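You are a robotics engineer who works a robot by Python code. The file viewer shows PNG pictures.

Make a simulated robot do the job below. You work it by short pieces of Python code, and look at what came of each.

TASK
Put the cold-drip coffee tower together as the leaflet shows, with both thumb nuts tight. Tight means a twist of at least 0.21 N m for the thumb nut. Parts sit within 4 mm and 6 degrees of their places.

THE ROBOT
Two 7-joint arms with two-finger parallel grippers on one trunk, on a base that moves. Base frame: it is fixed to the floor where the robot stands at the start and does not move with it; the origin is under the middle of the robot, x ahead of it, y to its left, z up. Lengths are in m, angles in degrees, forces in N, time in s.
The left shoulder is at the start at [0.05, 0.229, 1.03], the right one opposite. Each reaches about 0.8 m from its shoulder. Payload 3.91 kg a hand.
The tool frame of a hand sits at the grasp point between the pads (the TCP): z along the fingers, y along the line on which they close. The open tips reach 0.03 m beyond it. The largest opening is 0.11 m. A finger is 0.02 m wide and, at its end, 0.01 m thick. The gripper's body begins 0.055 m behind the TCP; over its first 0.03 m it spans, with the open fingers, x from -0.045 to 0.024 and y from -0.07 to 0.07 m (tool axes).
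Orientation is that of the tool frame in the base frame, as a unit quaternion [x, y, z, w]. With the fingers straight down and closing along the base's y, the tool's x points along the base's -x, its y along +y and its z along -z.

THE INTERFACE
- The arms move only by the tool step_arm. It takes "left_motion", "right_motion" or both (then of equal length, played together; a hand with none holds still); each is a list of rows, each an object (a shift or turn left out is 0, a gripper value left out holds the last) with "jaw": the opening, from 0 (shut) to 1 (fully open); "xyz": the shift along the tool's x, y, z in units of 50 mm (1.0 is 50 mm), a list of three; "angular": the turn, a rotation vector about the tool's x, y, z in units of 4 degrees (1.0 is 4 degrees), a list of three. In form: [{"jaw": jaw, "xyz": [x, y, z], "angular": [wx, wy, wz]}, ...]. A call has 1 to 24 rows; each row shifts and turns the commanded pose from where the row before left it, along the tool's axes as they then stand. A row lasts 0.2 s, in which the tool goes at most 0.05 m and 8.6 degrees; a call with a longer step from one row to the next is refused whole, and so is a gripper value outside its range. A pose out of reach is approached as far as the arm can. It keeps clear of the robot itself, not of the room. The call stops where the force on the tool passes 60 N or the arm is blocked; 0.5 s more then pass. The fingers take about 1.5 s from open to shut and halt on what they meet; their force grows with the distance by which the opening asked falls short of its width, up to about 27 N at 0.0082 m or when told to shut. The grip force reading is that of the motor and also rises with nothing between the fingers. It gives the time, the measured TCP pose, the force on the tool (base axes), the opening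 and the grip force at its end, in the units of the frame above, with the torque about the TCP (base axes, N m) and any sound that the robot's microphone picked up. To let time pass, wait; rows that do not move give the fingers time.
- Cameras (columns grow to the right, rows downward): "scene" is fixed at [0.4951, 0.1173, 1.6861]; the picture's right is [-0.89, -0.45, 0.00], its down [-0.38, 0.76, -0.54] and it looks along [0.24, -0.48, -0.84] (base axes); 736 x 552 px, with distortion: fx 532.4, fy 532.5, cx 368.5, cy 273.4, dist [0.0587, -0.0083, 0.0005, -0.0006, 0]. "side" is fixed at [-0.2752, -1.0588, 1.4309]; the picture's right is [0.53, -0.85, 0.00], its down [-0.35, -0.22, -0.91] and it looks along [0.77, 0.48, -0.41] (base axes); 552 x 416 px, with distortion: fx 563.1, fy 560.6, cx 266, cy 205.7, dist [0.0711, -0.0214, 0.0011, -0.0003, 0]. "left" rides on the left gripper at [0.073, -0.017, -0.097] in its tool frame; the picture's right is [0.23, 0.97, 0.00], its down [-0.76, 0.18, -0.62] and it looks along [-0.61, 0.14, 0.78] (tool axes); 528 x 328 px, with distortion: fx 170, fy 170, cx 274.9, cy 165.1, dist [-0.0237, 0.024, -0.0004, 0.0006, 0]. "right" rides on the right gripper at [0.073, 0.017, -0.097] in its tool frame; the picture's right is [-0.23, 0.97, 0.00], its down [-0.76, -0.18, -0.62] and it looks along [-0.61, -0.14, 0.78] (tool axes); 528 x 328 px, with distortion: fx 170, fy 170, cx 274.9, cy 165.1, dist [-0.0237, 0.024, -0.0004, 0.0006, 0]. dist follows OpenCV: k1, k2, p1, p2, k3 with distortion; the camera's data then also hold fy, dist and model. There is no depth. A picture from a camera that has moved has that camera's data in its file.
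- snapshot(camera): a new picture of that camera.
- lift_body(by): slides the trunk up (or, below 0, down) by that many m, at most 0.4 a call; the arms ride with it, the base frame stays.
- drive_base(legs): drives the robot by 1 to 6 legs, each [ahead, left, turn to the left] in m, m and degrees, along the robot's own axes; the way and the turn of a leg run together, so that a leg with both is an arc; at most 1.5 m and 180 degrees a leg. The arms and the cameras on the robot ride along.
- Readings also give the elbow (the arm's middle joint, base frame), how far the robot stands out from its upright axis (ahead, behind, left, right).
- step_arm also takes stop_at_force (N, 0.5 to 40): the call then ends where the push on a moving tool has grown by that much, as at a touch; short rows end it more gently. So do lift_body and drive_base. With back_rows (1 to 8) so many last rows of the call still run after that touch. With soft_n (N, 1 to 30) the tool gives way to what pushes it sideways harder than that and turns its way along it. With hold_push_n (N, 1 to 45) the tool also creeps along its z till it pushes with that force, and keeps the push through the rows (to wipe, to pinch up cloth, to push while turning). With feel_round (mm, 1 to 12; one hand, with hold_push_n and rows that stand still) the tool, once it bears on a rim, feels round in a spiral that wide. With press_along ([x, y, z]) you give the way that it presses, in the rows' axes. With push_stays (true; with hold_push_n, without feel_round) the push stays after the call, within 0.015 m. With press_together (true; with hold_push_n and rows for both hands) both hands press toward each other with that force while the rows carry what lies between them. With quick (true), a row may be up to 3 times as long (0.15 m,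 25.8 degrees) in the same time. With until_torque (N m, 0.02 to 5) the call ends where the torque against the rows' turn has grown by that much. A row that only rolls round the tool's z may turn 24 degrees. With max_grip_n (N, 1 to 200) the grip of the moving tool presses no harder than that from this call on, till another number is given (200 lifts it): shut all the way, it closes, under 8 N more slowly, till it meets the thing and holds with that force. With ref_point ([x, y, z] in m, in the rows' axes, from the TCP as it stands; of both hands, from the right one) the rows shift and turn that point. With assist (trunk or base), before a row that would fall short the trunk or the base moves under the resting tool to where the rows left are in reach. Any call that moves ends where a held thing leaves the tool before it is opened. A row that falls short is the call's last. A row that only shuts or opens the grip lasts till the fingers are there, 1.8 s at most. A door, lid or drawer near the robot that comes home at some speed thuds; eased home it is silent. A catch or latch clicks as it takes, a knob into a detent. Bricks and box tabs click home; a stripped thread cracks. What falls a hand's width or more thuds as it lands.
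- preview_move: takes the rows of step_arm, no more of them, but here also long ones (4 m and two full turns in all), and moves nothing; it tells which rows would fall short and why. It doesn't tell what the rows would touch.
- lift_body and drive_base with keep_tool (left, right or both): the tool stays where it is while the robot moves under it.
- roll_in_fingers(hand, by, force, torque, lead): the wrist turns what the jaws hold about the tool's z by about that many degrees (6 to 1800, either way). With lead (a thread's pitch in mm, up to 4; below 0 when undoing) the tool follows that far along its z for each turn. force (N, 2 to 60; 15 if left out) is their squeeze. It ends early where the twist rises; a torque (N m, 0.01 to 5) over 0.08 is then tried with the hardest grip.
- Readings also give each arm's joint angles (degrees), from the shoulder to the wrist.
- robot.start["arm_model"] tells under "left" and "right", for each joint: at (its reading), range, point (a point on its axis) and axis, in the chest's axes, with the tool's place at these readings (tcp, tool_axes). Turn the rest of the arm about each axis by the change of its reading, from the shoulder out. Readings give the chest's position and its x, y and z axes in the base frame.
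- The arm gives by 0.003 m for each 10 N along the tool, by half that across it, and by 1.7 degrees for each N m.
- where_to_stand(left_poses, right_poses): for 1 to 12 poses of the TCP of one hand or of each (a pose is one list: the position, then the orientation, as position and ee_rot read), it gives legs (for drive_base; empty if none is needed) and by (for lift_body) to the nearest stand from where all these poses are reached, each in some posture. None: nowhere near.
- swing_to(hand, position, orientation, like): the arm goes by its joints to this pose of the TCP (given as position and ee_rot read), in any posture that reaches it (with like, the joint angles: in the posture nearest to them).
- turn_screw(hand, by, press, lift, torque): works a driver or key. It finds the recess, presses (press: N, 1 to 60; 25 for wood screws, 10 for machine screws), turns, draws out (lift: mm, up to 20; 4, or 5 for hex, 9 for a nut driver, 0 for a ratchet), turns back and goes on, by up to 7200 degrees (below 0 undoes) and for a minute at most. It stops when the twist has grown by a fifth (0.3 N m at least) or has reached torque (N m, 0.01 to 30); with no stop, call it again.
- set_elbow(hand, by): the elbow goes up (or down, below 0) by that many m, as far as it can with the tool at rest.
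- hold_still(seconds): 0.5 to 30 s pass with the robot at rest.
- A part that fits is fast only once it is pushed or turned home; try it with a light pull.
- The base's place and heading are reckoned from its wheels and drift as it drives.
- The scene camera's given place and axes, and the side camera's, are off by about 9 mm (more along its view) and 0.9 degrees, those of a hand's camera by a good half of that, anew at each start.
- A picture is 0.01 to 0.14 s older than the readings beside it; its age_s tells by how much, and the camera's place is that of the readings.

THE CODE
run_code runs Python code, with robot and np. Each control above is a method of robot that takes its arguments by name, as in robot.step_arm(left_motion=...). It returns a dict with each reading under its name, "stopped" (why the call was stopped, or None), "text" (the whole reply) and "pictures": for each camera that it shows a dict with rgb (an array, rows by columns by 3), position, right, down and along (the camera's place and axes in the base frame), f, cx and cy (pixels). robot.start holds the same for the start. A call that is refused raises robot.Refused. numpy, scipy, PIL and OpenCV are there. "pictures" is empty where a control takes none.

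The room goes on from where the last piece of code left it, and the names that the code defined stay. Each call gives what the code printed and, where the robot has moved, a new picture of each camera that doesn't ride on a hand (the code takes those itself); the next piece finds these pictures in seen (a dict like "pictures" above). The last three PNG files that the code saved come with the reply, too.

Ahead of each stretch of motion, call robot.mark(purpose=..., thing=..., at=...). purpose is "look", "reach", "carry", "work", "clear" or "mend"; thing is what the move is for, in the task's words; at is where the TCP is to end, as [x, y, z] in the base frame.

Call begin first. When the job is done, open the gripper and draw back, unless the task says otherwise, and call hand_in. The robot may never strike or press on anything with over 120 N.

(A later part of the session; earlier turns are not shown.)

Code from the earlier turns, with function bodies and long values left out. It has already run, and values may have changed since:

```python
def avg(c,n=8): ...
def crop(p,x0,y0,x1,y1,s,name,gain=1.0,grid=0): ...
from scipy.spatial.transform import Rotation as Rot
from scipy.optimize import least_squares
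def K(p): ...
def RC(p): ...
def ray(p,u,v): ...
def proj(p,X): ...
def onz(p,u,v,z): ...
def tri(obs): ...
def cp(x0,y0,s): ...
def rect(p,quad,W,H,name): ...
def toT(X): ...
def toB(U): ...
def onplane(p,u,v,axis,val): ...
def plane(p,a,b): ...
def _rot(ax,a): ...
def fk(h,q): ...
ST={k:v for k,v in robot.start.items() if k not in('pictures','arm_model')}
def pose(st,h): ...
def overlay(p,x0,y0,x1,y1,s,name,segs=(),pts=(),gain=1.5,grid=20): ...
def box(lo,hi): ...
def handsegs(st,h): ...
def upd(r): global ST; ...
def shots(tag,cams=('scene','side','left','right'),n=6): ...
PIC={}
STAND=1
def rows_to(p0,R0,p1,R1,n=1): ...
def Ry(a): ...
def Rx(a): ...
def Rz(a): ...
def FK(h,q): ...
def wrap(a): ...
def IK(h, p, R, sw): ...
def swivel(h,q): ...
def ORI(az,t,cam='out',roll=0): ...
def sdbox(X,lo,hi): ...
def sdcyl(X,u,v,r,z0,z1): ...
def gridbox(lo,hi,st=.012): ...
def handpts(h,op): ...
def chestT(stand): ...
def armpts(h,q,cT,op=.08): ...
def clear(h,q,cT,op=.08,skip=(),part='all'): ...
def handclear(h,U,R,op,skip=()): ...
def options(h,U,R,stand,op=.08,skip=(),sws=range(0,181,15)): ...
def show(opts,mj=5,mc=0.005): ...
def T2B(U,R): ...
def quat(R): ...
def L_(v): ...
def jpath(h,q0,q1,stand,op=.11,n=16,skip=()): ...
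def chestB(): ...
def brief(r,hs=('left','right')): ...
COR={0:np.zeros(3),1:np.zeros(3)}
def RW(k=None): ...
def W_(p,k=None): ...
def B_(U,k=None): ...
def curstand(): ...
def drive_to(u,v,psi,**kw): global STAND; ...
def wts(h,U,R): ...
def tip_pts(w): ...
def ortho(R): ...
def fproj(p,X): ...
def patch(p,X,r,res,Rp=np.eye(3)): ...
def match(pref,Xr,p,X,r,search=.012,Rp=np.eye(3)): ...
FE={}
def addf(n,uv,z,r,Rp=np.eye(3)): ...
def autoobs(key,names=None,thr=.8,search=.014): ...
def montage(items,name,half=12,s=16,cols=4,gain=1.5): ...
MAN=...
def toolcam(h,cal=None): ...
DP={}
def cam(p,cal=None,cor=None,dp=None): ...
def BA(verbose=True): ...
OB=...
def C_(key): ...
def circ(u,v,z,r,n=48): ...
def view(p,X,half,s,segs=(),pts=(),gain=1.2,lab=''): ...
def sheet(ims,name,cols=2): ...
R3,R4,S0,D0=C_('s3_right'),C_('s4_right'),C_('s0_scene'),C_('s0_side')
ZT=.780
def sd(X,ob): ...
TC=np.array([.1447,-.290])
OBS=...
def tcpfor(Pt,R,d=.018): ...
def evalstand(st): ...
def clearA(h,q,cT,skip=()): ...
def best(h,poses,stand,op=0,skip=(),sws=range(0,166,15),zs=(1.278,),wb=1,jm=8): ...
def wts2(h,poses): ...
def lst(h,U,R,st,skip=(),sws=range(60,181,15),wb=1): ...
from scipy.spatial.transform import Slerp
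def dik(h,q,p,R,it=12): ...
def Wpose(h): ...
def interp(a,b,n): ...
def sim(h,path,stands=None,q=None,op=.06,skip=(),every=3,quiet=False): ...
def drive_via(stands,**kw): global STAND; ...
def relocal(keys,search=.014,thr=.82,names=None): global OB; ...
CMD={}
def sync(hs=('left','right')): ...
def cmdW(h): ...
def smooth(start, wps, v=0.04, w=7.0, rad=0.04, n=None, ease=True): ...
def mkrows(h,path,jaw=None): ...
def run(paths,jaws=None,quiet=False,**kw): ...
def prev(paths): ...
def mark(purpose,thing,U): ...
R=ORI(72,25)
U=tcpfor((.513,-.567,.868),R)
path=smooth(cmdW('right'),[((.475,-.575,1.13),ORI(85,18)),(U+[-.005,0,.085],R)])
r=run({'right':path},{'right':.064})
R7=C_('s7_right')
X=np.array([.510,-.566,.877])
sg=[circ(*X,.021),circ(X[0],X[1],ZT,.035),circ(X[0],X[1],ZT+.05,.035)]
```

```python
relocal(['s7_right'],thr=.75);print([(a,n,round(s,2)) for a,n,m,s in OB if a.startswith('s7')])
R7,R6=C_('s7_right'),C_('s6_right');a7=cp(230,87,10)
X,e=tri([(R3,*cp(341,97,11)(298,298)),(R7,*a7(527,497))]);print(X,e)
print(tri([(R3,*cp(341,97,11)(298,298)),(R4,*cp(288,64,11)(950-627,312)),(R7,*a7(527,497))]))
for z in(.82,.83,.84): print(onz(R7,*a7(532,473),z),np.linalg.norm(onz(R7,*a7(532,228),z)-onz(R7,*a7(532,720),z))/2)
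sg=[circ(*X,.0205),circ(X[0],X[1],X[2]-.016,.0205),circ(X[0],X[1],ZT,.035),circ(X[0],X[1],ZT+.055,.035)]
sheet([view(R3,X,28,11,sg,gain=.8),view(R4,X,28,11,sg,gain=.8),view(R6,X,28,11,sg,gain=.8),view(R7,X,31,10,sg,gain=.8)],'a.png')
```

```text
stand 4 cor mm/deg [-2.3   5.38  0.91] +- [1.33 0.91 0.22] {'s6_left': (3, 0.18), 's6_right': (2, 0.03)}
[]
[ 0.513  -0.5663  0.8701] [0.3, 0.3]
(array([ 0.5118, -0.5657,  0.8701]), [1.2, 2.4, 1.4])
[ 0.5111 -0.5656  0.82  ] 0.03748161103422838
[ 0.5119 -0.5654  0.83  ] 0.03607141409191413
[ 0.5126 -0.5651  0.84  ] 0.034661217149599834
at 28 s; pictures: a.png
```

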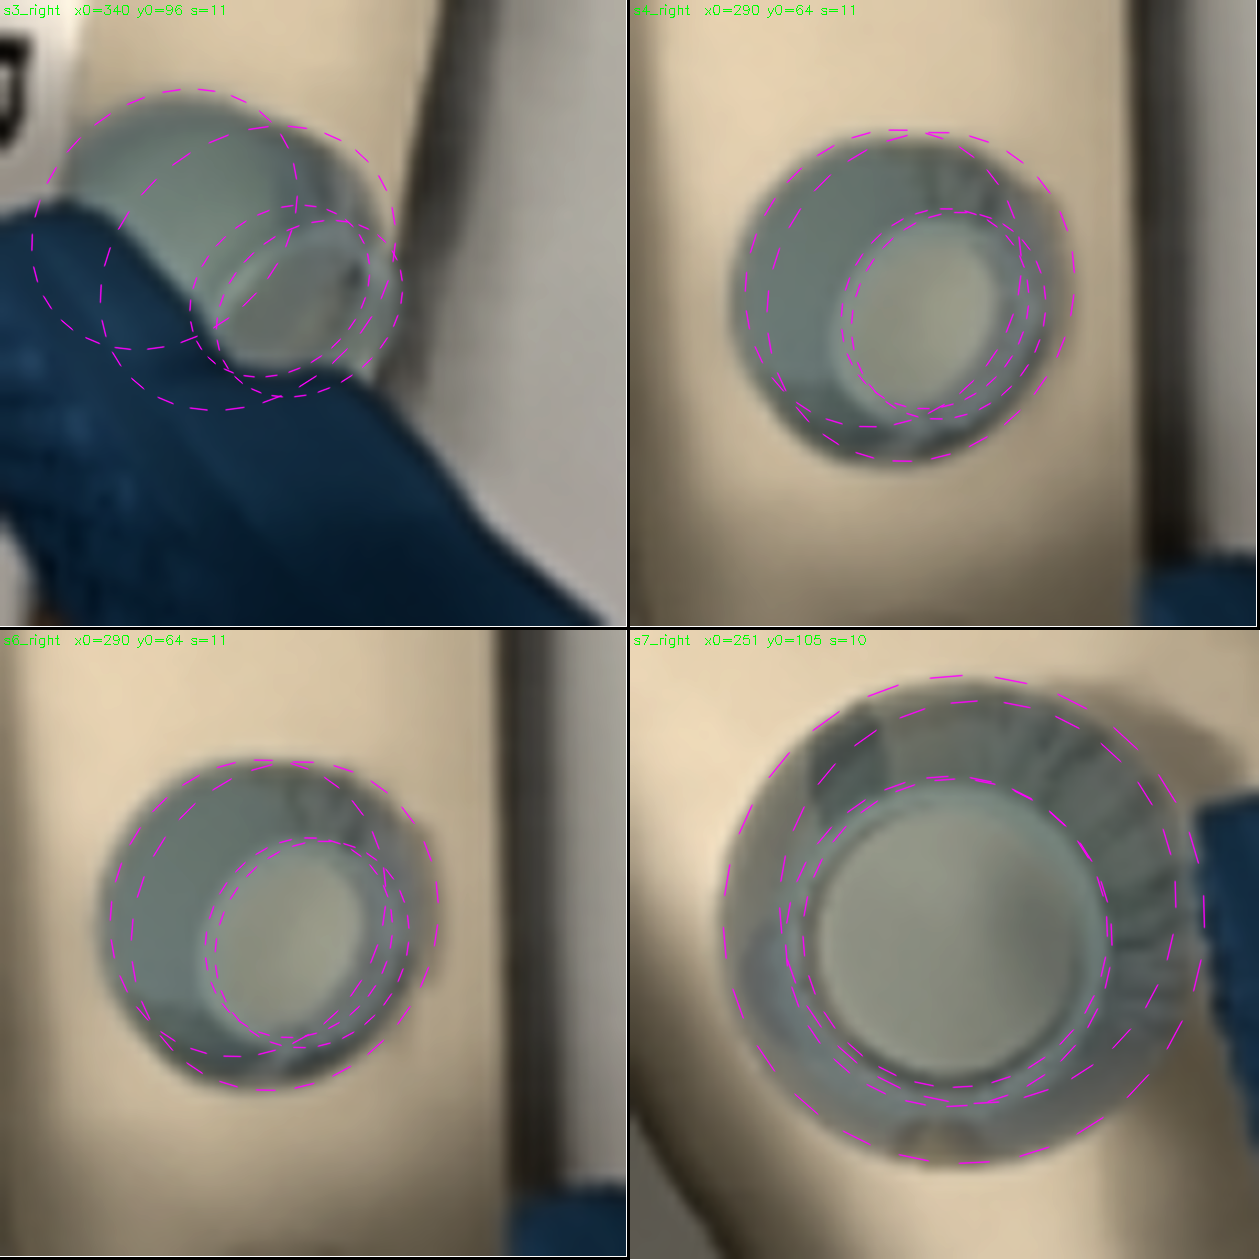

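```python
R=ORI(72,25);U=tcpfor((.513,-.566,.8655),R,.024)
path=smooth(cmdW('right'),[(U+[0,0,.03],R)],v=.03)
sim('right',path+smooth(path[-1],[(U,R)],v=.01),skip=['carafe'],every=2)
mark('reach','carafe',U)
r=run({'right':path});print(clearA('right',ST['right_joint angles'],chestT(curstand()),['carafe']))
o=shots('s8',('right',),3)
if clearA('right',ST['right_joint angles'],chestT(curstand()),['carafe'])[0]>.03:
    r=run({'right':smooth(cmdW('right'),[(U,R)],v=.006,ease=False)},stop_at_force=5);print(clearA('right',ST['right_joint angles'],chestT(curstand()),['carafe']))
    o=shots('s9',('right',),4)
X=np.array([.513,-.566,.875]);sg=[circ(*X,.0205),circ(X[0],X[1],X[2]-.016,.0205),circ(X[0],X[1],ZT+.055,.035)]
sheet([view(C_(k),X,62,5,sg,gain=1) for k in('s8_right','s9_right') if k in PIC],'a.png')
```

```text
1 [ 0.508 -0.575  0.941] [  91   82 -133   53  -34   46  -70] sw 128 err 0.0 (0.051, 'wall') (0.017, 'wall')
   3 [ 0.51  -0.576  0.917] [  83   78 -132   48  -23   44  -76] sw 136 err 0.0 (0.049, 'wall') (0.015, 'wall')
   5 [ 0.51  -0.576  0.905] [  79   76 -131   46  -19   44  -79] sw 139 err 0.0 (0.042, 'leaflet') (0.015, 'wall')
   7 [ 0.51  -0.576  0.89 ] [  74   74 -130   43  -14   44  -82] sw 143 err 0.0 (0.031, 'leaflet') (0.015, 'wall')
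   8 [ 0.51  -0.576  0.887] [  73   74 -129   42  -13   44  -83] sw 143 err 0.0 (0.029, 'leaflet') (0.015, 'wall')
  worst arm (0.029, 'leaflet') hand (0.015, 'wall') err 0.0 end [  73   74 -129   42  -13   44  -83] sw 143
right track err mm [-1.7  0.6  0.3] deg [0.33 0.12 0.1 ]
t 28.9 stopped: None
  right T [ 0.5082 -0.575   0.9176] z [ 0.128  0.407 -0.904] x [0.28  0.86  0.427] F [0.2, -0.2, -0.5] M [0.05, 0.04, 0.0] w 0.0636 g 0.0 q [81.5, 79.8, -127.7, 49.9, -27.4, 44.4, -74.6] sw 133
  > right joints allow a turn about the tool's z of: [250.0, -100.0]
  > stops so far: 2
(0.05, 'leaflet')
right track err mm [-1.8  0.2  0.9] deg [0.17 0.11 0.08]
t 30.6 stopped: None
  right T [ 0.5081 -0.5754  0.8882] z [ 0.128  0.405 -0.905] x [0.28  0.861 0.425] F [0.9, 0.4, -0.6] M [0.02, -0.01, 0.02] w 0.0636 g 0.0 q [71.2, 75.1, -124.9, 43.6, -16.7, 43.7, -81.4] sw 140
  > right joints allow a turn about the tool's z of: [260.0, -90.0]
  > stops so far: 2
(0.028, 'leaflet')
at 31 s; pictures: scene, side, a.png
```

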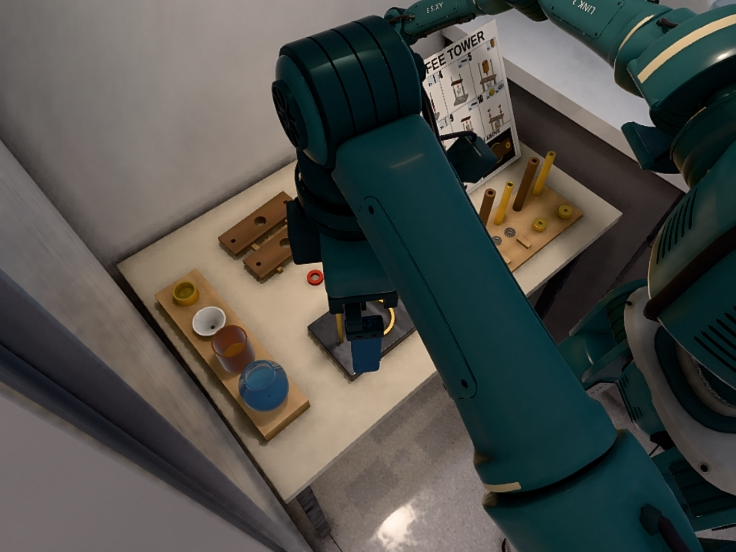

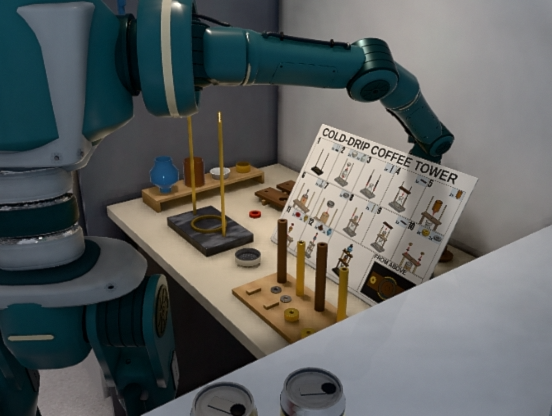

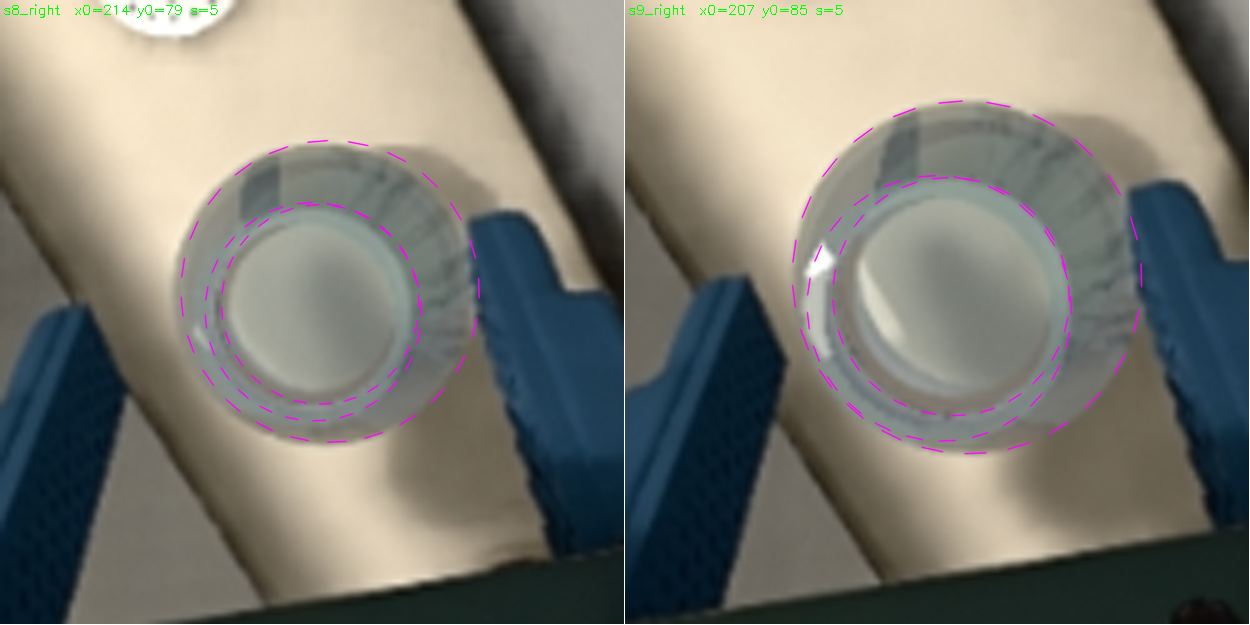

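```python
def grip(h,op,n=1,**kw):
    r=upd(robot.step_arm(**{h+'_motion':[{'jaw':float(op/.11)}]*n},**kw));brief(r,(h,));return r
r=grip('right',0,max_grip_n=18)
o=shots('s10',('right',),4)
sheet([view(C_(k),X,62,5,sg,gain=1) for k in('s9_right','s10_right')],'a.png')
```

```text
t 32.0 stopped: None
  right T [ 0.5081 -0.5752  0.8884] z [ 0.132  0.397 -0.908] x [0.28  0.864 0.418] F [0.3, 0.8, 0.3] M [0.08, -0.03, -0.01] w 0.0416 g 15.7 q [71.7, 75.1, -125.3, 43.9, -17.7, 43.5, -80.5] sw 140
  > right joints allow a turn about the tool's z of: [260.0, -90.0]
  > stops so far: 2
at 32 s; pictures: scene, side, a.png
```

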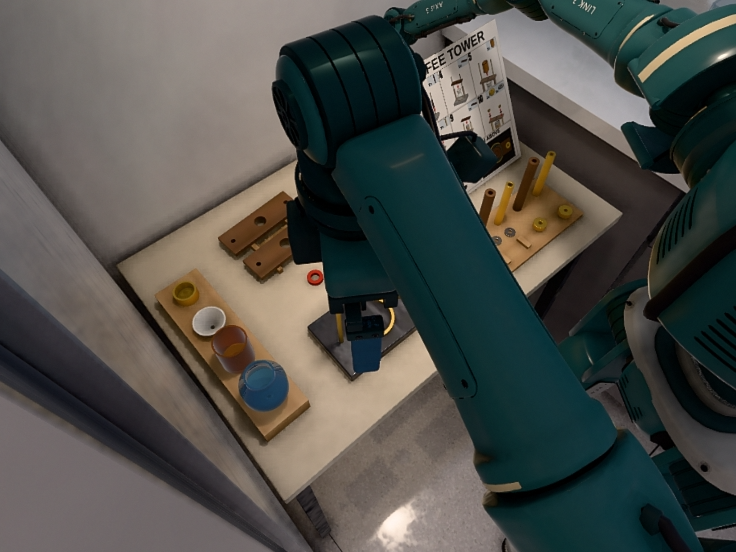

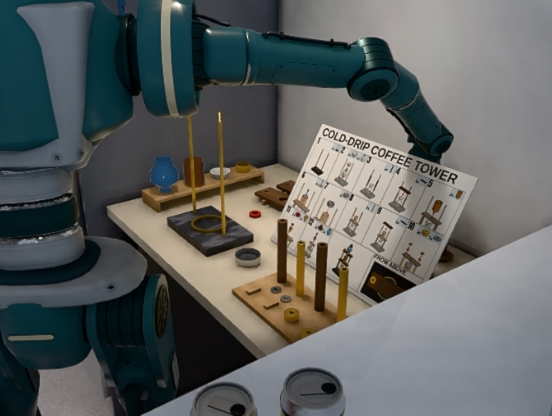

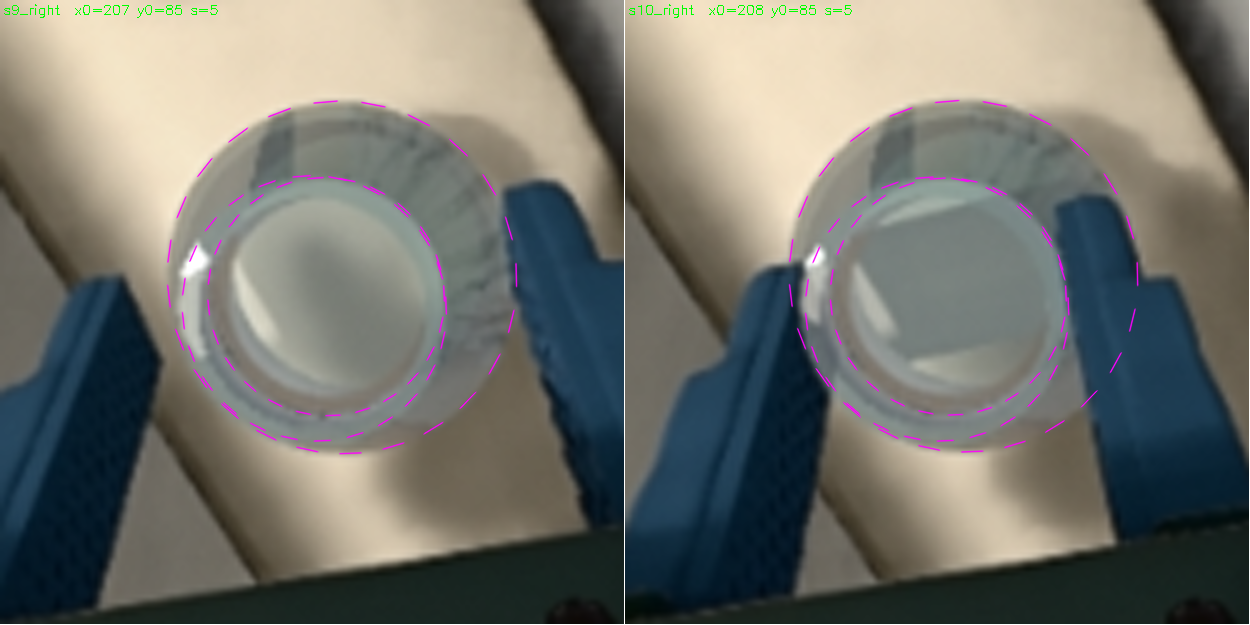

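```python
HELD={}
def hold(h,X): p,R=Wpose(h);pc,Rc_=cmdW(h);p=(p+pc)/2;R=Slerp([0,1],Rot.from_matrix([R,Rc_]))(.5).as_matrix();HELD[h]=(R.T@(np.array(X)-p),R.copy());print('held',HELD[h][0])
def at(h,X,dyaw): R=Rz(np.radians(dyaw))@HELD[h][1];return (np.array(X,float)-R@HELD[h][0],R)
hold('right',(.513,-.566,.780));OBS.pop('carafe')
def armdist(qr,ql,st=None,opr=.05,opl=.11):
    cT=chestT(curstand());A_,ra,_=armpts('right',qr,cT,opr);B2,rb,_=armpts('left',ql,cT,opl)
    return round(float((np.linalg.norm(A_[:,None]-B2[None],axis=2)-ra[:,None]-rb[None]).min()),3)
def sim(h,path,stands=None,q=None,op=.06,skip=(),every=3,quiet=False,held=None,other=None):
    q=np.array(ST[h+'_joint angles'],float) if q is None else q;worst=(9,'');wh=(9,'');wo=(9,'');me=0;ad=9;oh='left' if h=='right' else 'right'
    for i,(U,R) in enumerate(path):
        cT=chestT(curstand() if stands is None else stands[i] if isinstance(stands,list) else stands);q,e=dik(h,q,cT[1].T@(U-cT[0]),cT[1].T@R);ca=clearA(h,q,cT,skip);ch=handclear(h,U,R,op,skip)[0]
        worst=min(worst,ca);wh=min(wh,ch);me=max(me,e);qo=ST[oh+'_joint angles'] if other is None else other[min(i,len(other)-1)]
        d=armdist(*((q,qo) if h=='right' else (qo,q)));ad=min(ad,d);co=''
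        if held is not None:
            Y=held@HELD[h][1]@R.T+U+R@HELD[h][0];co=min((round(float(sd(Y,ob).min()),3),k) for k,ob in OBS.items() if k not in skip and k not in('table','base'));wo=min(wo,co)
        if not quiet and(i%every==every-1 or i==len(path)-1): print('  ',i,U.round(3),q.round().astype(int),'sw',round(swivel(h,q)),'err',round(e,4),ca,ch,co,d)
    print('  worst arm',worst,'hand',wh,'held',wo,'arms',ad,'err',round(me,4),'end',q.round().astype(int),'sw',round(swivel(h,q)));return q
def cylpts(r,z0,z1): return np.vstack([circ(0,0,z,r,16) for z in np.linspace(z0,z1,5)])
h='right'
wps=[at(h,(.505,-.566,.90),0),at(h,(.47,-.56,1.10),-8),at(h,(.33,-.45,1.13),-40),at(h,(*TC,1.12),-72),at(h,(*TC,.86),-72)]
path=smooth(cmdW(h),wps,rad=.05);print(len(path));sim(h,path,op=.045,held=cylpts(.036,0,.095),every=2);prev({h:path})
print(FE['ring']['X'])
```

```text
held [-0.0361  0.0012  0.1023]
27
   1 [ 0.505 -0.575  0.948] [  91   85 -128   55  -40   47  -67] sw 124 err 0.0 (0.052, 'leaflet') (0.019, 'wall') (0.036, 'wall') 0.32
   3 [ 0.497 -0.575  1.025] [ 105   94 -119   66  -66   59  -50] sw 101 err 0.0 (0.061, 'wall') (0.027, 'wall') (0.043, 'wall') 0.32
   5 [ 0.484 -0.572  1.102] [ 111   99 -106   74  -79   73  -37] sw 85 err 0.0 (0.075, 'wall') (0.04, 'wall') (0.052, 'leaflet') 0.32
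   7 [ 0.469 -0.569  1.178] [115  99 -96  79 -86  86 -28] sw 72 err 0.0 (0.092, 'wall') (0.053, 'wall') (0.048, 'leaflet') 0.32
   9 [ 0.421 -0.534  1.217] [117 100 -91  94 -91  91  -3] sw 68 err 0.0 (0.151, 'wall') (0.095, 'wall') (0.064, 'leaflet') 0.32
   11 [ 0.361 -0.486  1.23 ] [117  97 -90 110 -96  95  27] sw 70 err 0.0 (0.199, 'appl') (0.151, 'wall') (0.077, 'leaflet') 0.32
   13 [ 0.301 -0.437  1.237] [117  89 -89 120 -97 100  56] sw 75 err 0.0 (0.224, 'leaflet') (0.177, 'leaflet') (0.097, 'leaflet') 0.301
   15 [ 0.243 -0.385  1.234] [116  75 -90 124 -96 105  83] sw 83 err 0.0 (0.199, 'self') (0.134, 'rodR') (0.075, 'rodR') 0.216
   17 [ 0.185 -0.334  1.231] [114  59 -91 123 -93 108 108] sw 91 err 0.0 (0.169, 'self') (0.108, 'rodR') (0.028, 'rodR') 0.134
   19 [ 0.136 -0.29   1.205] [111  45 -94 119 -91 109 127] sw 97 err 0.0 (0.166, 'self') (0.081, 'rodL') (0.029, 'rodR') 0.066
   21 [ 0.134 -0.289  1.127] [ 103   45  -99  122 -101  102  131] sw 98 err 0.0 (0.166, 'self') (0.032, 'rodL') (0.03, 'rodL') 0.06
   23 [ 0.134 -0.289  1.05 ] [  95   44 -106  121 -111   95  135] sw 99 err 0.0 (0.074, 'rodL') (0.014, 'rodL') (0.03, 'rodL') 0.074
   25 [ 0.134 -0.289  0.982] [  87   42 -111  117 -120   89  138] sw 101 err 0.0 (0.049, 'rodR') (0.01, 'rodL') (0.03, 'rodL') 0.115
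   26 [ 0.134 -0.289  0.968] [  86   41 -111  116 -122   88  138] sw 101 err 0.0 (0.038, 'rodR') (0.01, 'rodL') (0.03, 'rodL') 0.125
  worst arm (0.038, 'rodR') hand (0.01, 'rodL') held (0.025, 'rodR') arms 0.06 err 0.0 end [  86   41 -111  116 -122   88  138] sw 101
every row is in reach
[ 0.1438 -0.2899  0.8105]
at 32 s; pictures: scene, side
```

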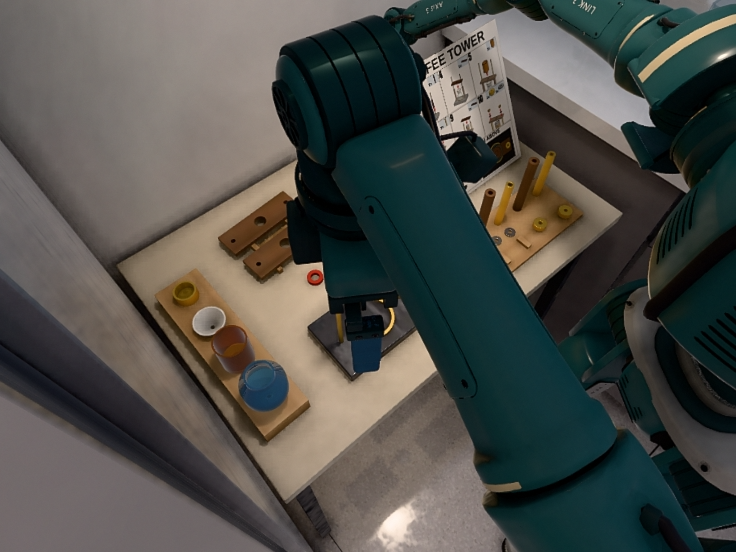

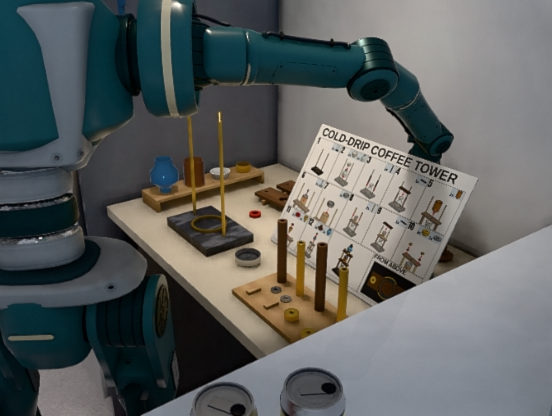

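```python
wps=[at(h,(.505,-.566,.90),0),at(h,(.47,-.56,1.10),-8),at(h,(.33,-.45,1.13),-40),at(h,(*TC,1.125),-72),at(h,(*TC,1.03),-72)]
path=smooth(cmdW(h),wps,rad=.05);print(len(path))
mark('carry','carafe',at(h,(*TC,.80),-72)[0])
r=run({h:path})
o=shots('s11')
crop(o['right'],0,0,528,328,2.5,'a.png',1.0,40);crop(o['left'],0,0,528,328,2.5,'b.png',1.0,40)
```

```text
23
right track err mm [ 0.2  2.1 -1.2] deg [-0.1  -0.07 -0.01]
t 37.1 stopped: None
  right T [ 0.1346 -0.2867  1.1368] z [ 0.422 -0.002 -0.907] x [0.907 0.001 0.422] F [0.0, 1.1, -1.3] M [-0.02, 0.02, 0.0] w 0.0416 g 15.6 q [110.6, 43.2, -107.5, 121.0, -97.3, 96.7, 132.1] sw 104
  > right joints allow a turn about the tool's z of: [40.0, -300.0]
  > stops so far: 2
at 37 s; pictures: scene, side, a.png, b.png
```

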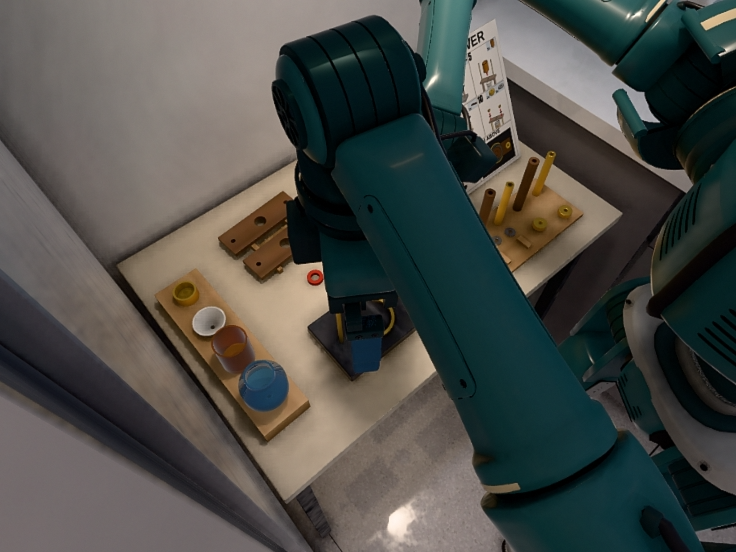

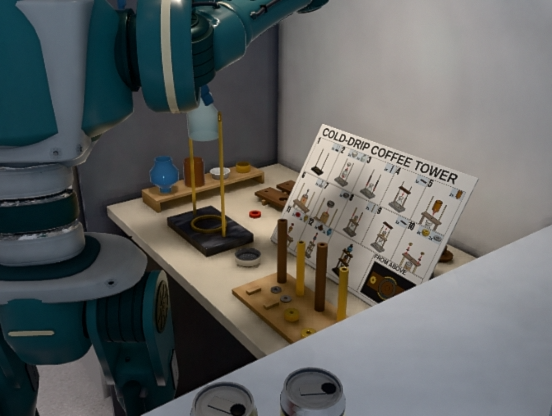

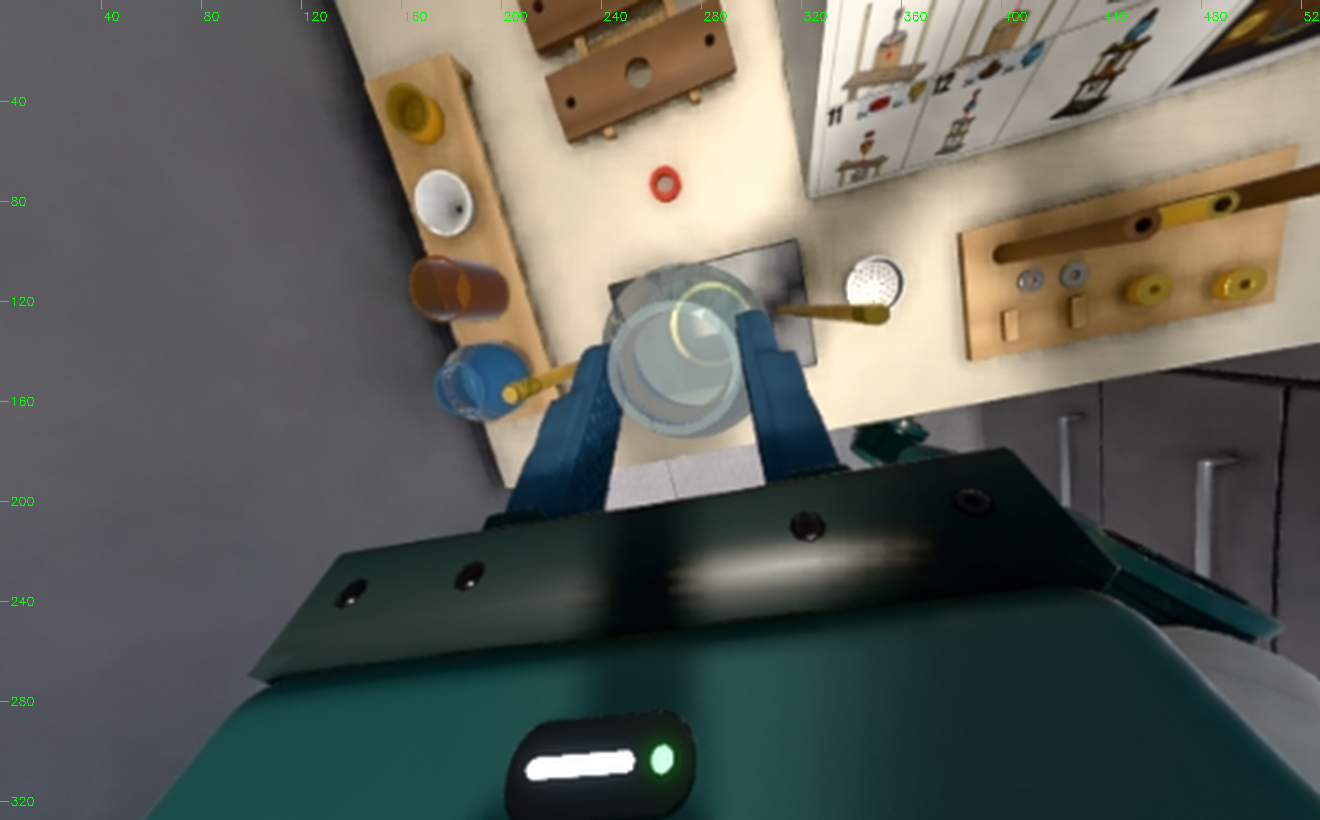

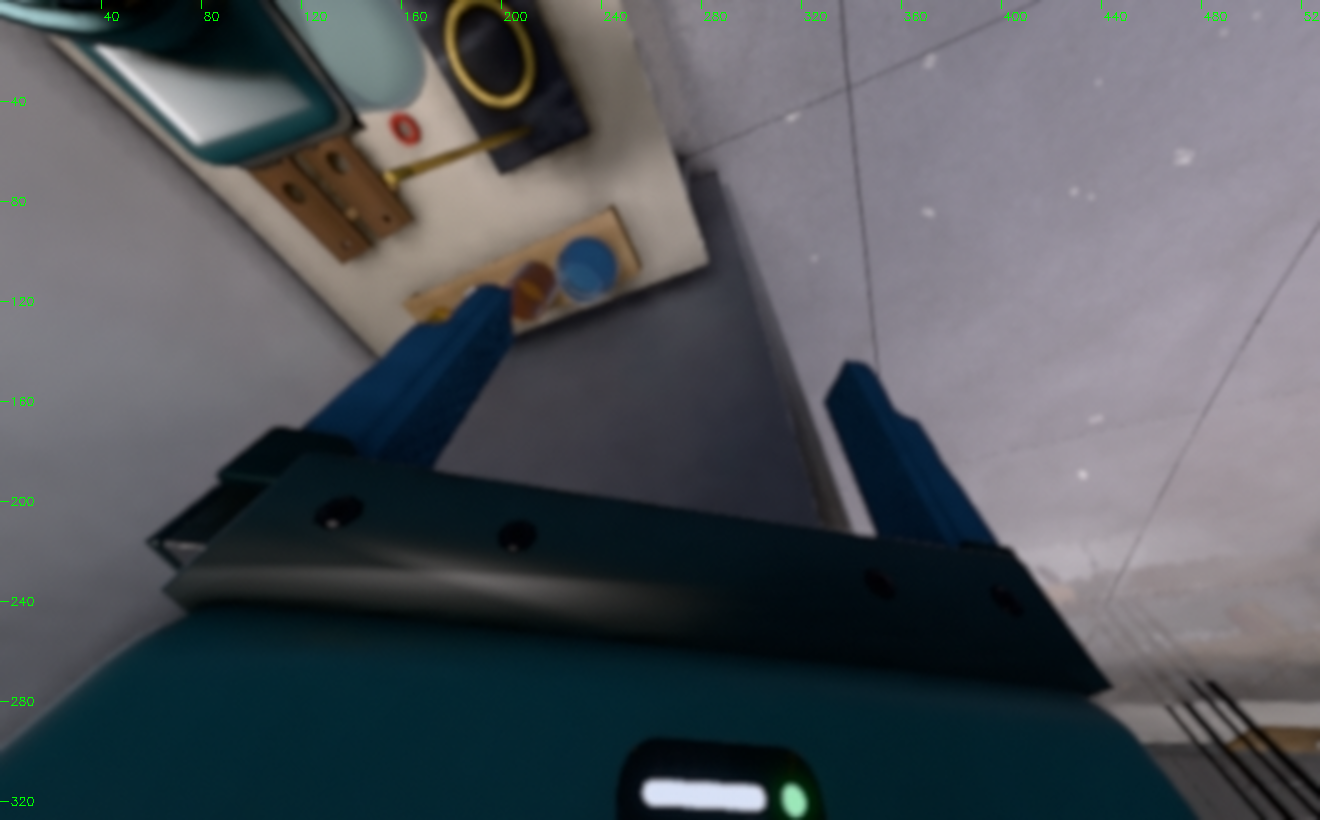

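```python
relocal(['s11_right','s11_left'],thr=.8);print([(a[4:],n,round(s,2)) for a,n,m,s in OB if a.startswith('s11')])
R11=C_('s11_right')
montage([(R11,fproj(R11,FE[n]['X'])[0],n) for n in('rodL top','rodR top','basec3','basecorner')]+[(C_('s11_left'),fproj(C_('s11_left'),FE[n]['X'])[0],n) for n in('rodL top','basec4','basecorner2')]+[(C_('s11_side'),fproj(C_('s11_side'),FE['rodR top']['X'])[0],'rodR')],'a.png',half=10,gain=1.2)
def heldX(h,st=None): p,R=Wpose(h);return p+R@HELD[h][0],R@HELD[h][1].T
X,Rr=heldX('right');print(X)
sg=[circ(0,0,z,r_)@Rr.T+X for z,r_ in((0,.035),(.055,.035),(.078,.021),(.095,.021))]
sheet([view(C_('s11_side'),X+[0,0,.05],31,10,sg),view(R11,X+[0,0,.07],45,7,sg),view(C_('s11_left'),X,45,7,sg)],'b.png')
```

```text
stand 4 cor mm/deg [-2.61  3.92  0.81] +- [0.67 0.59 0.09] {'s11_left': (1, 0.08), 's11_right': (14, 0.19), 's6_left': (3, 0.22), 's6_right': (2, 0.14)}
[('right', 'br1', 0.95), ('right', 'ye1', 0.92), ('right', 'n1', 0.95), ('right', 'n2', 0.91), ('right', 'red', 0.88), ('right', 'funnel', 0.83), ('right', 'h1L', 0.88), ('right', 'h1R', 0.98), ('right', 'blk2', 0.82), ('right', 'bdA', 0.95), ('right', 'bdB', 0.94), ('right', 'bdC', 0.85), ('right', 'lf0', 0.9), ('right', 'lf1', 0.86), ('left', 'red', 0.93)]
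[ 0.1447 -0.2896  1.0288]
at 37 s; pictures: a.png, b.png
```

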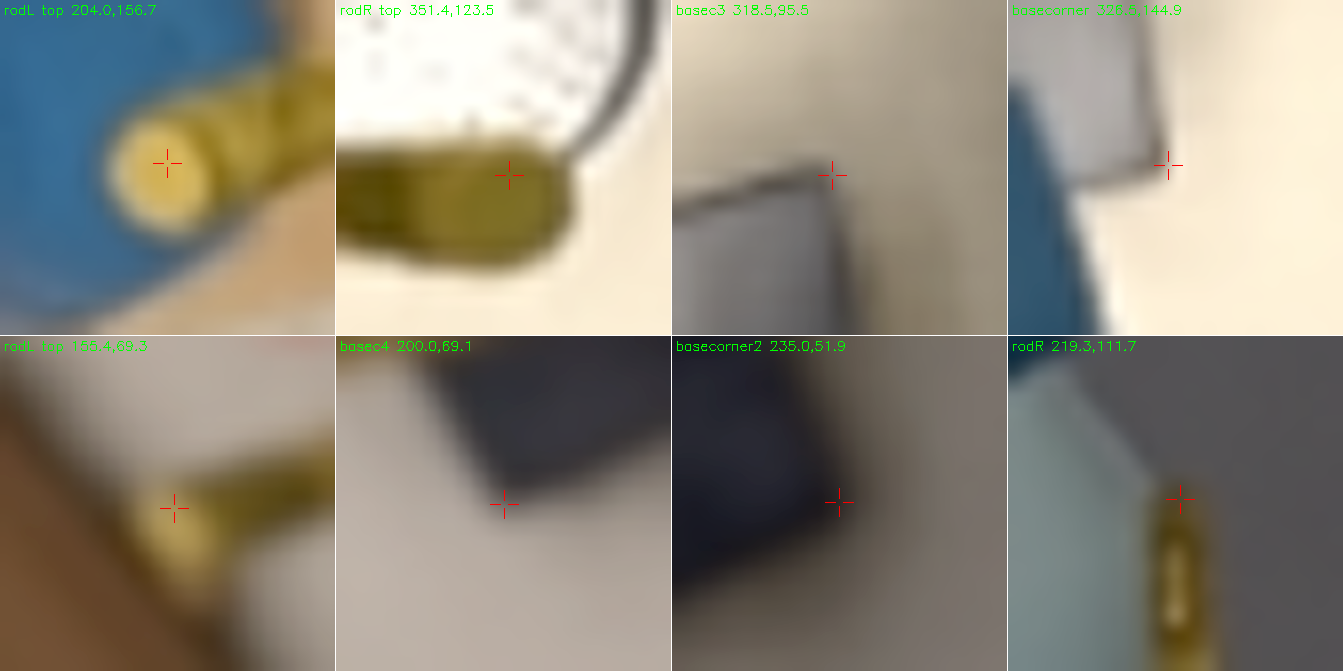

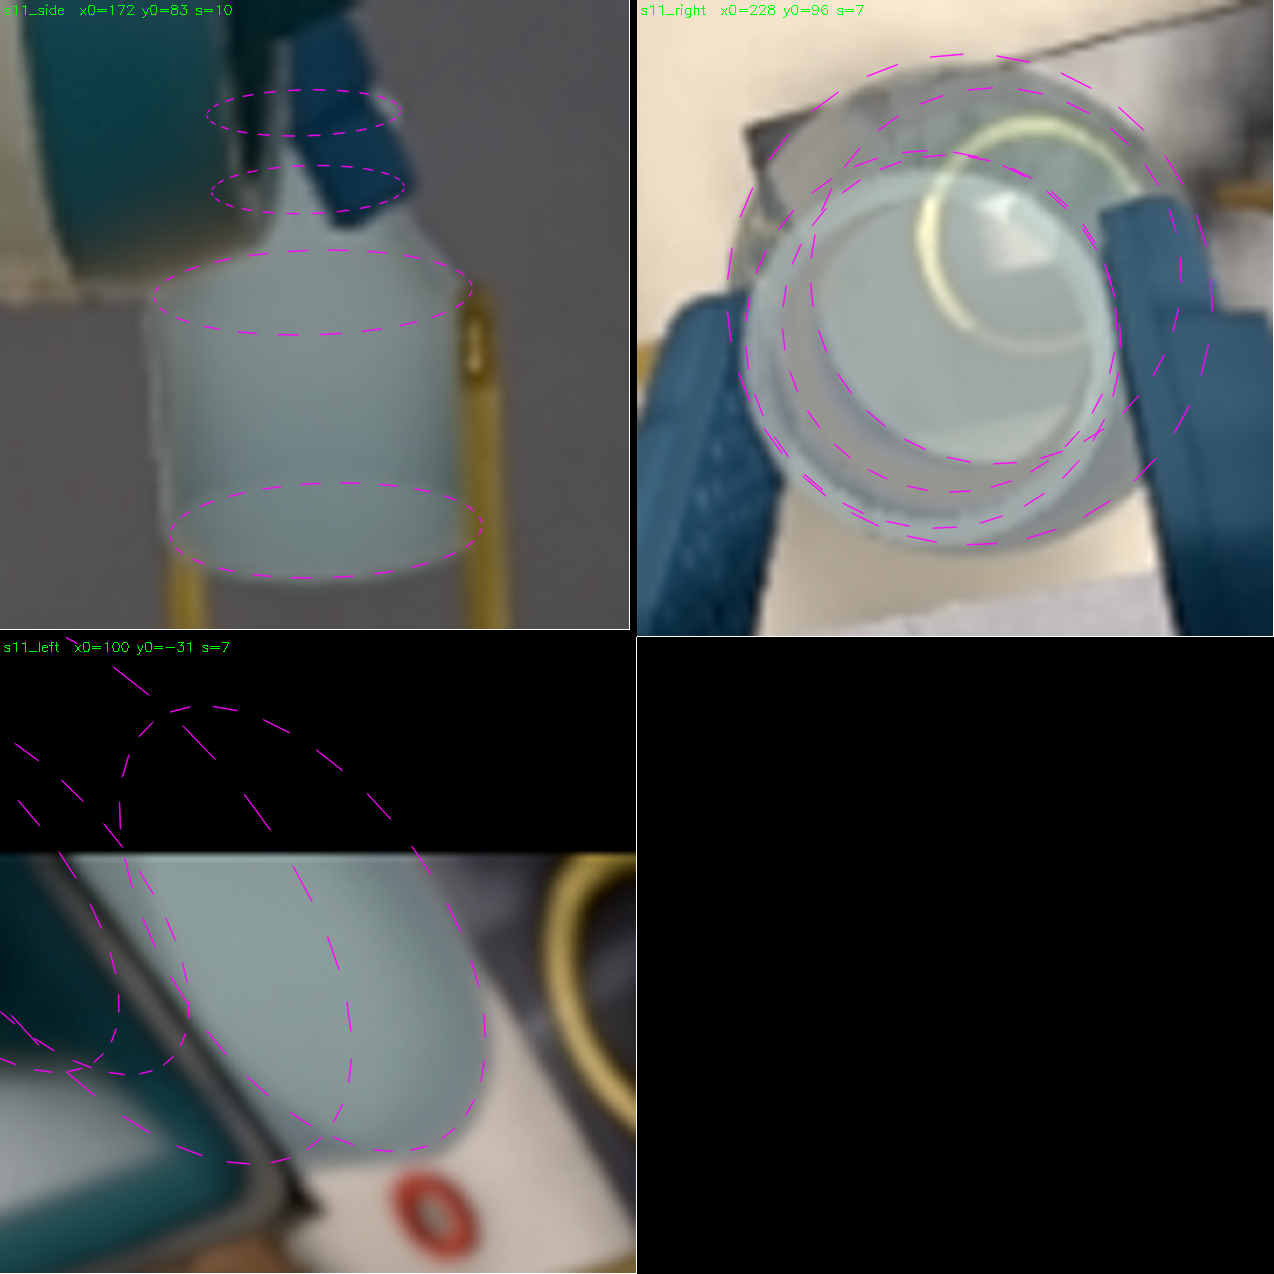

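```python
MAN+=[('s11_right','rodL top',np.array([203.56,157.57]),.25),('s11_right','rodR top',np.array([352.2,125.25]),.35),('s11_left','rodL top',np.array([155.65,70.9]),.6)]
sig=BA()
for n in sig:
    if not n.startswith('lf'): print(n,FE[n]['X'],(sig[n]*1e3).round(1))
print({k:(v*[1e3,1e3,1e3,57.3,57.3,57.3]).round(2) for k,v in DP.items()})
p=C_('s11_right');print([(n,(m-fproj(p,FE[n]['X'])[0]).round(2).tolist()) for a,n,m,s in OB+MAN if a=='s11_right'])
print(heldX('right')[0])
```

```text
scene [2.8 7.1 7.1] [-0.29 -0.46 -0.16] +- [1.9 1.8 1.3] [0.09 0.09 0.1 ]
side [-3.6  5.  13.4] [-0.42 -0.25 -0.04] +- [2.8 2.6 2.3] [0.12 0.13 0.13]
left [ 2.7 -0.2  4.8] [-0.29 -0.18  0.11] +- [0.3 0.4 0.5] [0.09 0.09 0.07]
right [3.7 0.2 1.4] [ 0.17 -0.06  0.53] +- [0.2 0.4 0.5] [0.07 0.07 0.08]
cor {0: (np.float64(0.0), np.float64(0.0), np.float64(0.0)), 1: (np.float64(-1.0), np.float64(-1.3), np.float64(0.11)), 2: (np.float64(-1.0), np.float64(-1.8), np.float64(-0.04)), 3: (np.float64(-1.5), np.float64(1.0), np.float64(0.38)), 4: (np.float64(-2.1), np.float64(3.8), np.float64(0.8))} tip [0.0091 0.0299]
{'s0_right': 0.09, 's0_scene': 0.01, 's0_side': 0.08, 's11_left': 0.11, 's11_right': 0.11, 's1_left': 0.23, 's1_right': 0.06, 's2_left': 0.09, 's2_right': 0.06, 's3_right': 0.08, 's4_left': 0.07, 's4_right': 0.06, 's6_left': 0.2, 's6_right': 0.08}
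right [-0.16  0.26  0.11 -0.41 -0.02  0.16  0.13  0.12]
left [-0.2  -0.18  0.37  0.3   0.23 -0.05 -0.43  0.01]
n1 [ 0.0882 -0.6942  0.8042] [1.1 1.  1.2]
br2 [ 0.1509 -0.6988  0.9293] [1.1 1.1 1.1]
ye2 [ 0.151  -0.7583  0.9068] [1.2 1.2 1.2]
n2 [ 0.0759 -0.758   0.8046] [1.1 1.2 1.3]
bdB [ 0.1803 -0.5468  0.7814] [1.2 1.1 1.6]
bdC [ 0.0549 -0.7976  0.7825] [1.2 1.6 1.7]
br1 [ 0.1502 -0.5791  0.9292] [1.1 0.9 1. ]
red [ 0.2938 -0.2711  0.7842] [1.5 1.1 1.8]
h1R [ 0.3943 -0.3385  0.8002] [1.8 1.2 2.1]
h2R [ 0.4742 -0.3313  0.7995] [2.4 1.4 2.7]
ring [ 0.1444 -0.2895  0.8094] [1.4 1.1 2.4]
blk2 [ 0.0816 -0.6403  0.7944] [1.1 1.4 1.8]
bdA [ 0.0543 -0.5489  0.7809] [1.  1.  1.5]
ye1 [ 0.151  -0.6391  0.9074] [1.1 1.  1. ]
filterdisc [ 0.5178 -0.4627  0.7792] [2.1 1.5 2.3]
valve [ 0.3956 -0.0565  0.8323] [2.1 1.3 2.1]
blk1 [ 0.0801 -0.5784  0.7962] [2.4 4.5 6.6]
funnel [ 0.3142 -0.0582  0.8318] [1.7 1.2 1.6]
h1L [ 0.3801 -0.1994  0.8005] [1.7 1.2 1.8]
rodL top [ 0.1445 -0.2189  1.0992] [1.3 1.1 1. ]
rodR top [ 0.1449 -0.3594  1.0998] [1.2 1.1 1.2]
basecorner [ 0.0826 -0.3886  0.7966] [1.4 1.3 1.8]
basecorner2 [ 0.0815 -0.1927  0.7998] [1.5 1.3 2.1]
basec3 [ 0.2081 -0.3877  0.7986] [1.6 1.3 1.9]
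basec4 [ 0.2063 -0.1908  0.7984] [1.7 1.3 2.2]
w1 [ 0.1199 -0.6009  0.7929] [1.1 1.1 1.5]
w2 [ 0.1164 -0.638   0.7928] [1.1 1.1 1.4]
{'s0_right': array([ 0.02, -0.07,  0.29, -0.06, -0.02,  0.02]), 's1_left': array([ 0.13,  0.06,  0.22,  0.02, -0.07,  0.01]), 's1_right': array([-0.03, -0.03,  0.16,  0.  , -0.01, -0.03]), 's2_left': array([-0.18,  0.15,  0.11,  0.01,  0.02, -0.01]), 's2_right': array([ 0.14, -0.26,  0.21, -0.01, -0.02, -0.05]), 's3_right': array([ 0.02,  0.1 , -0.14, -0.01, -0.01,  0.05]), 's4_left': array([-0.14, -0.25, -0.04, -0.04,  0.02, -0.05]), 's4_right': array([ 0.15,  0.18, -0.15,  0.03, -0.04, -0.01]), 's6_left': array([ 0.  ,  0.16, -0.07,  0.04,  0.02,  0.05]), 's6_right': array([ 0.1 ,  0.53, -0.2 ,  0.08, -0.03, -0.05]), 's11_left': array([-0.2 , -0.37, -0.11, -0.04,  0.03, -0.03]), 's11_right': array([ 0.09, -0.25, -0.1 , -0.04,  0.04, -0.03])}
[('br1', [0.12, 0.11]), ('ye1', [0.06, 0.06]), ('n1', [0.16, -0.05]), ('n2', [-0.03, -0.02]), ('red', [0.26, -0.71]), ('funnel', [-0.18, 0.07]), ('h1L', [0.1, -0.18]), ('h1R', [-0.07, -0.07]), ('blk2', [-0.31, 0.04]), ('bdA', [-0.32, -0.12]), ('bdB', [-0.08, 0.19]), ('bdC', [1.8, -0.83]), ('lf0', [-0.11, -0.1]), ('lf1', [-0.61, 0.84]), ('rodL top', [0.01, 0.01]), ('rodR top', [0.06, 0.13])]
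[ 0.1452 -0.2897  1.0288]
at 37 s; pictures: none, as the robot has not moved
```

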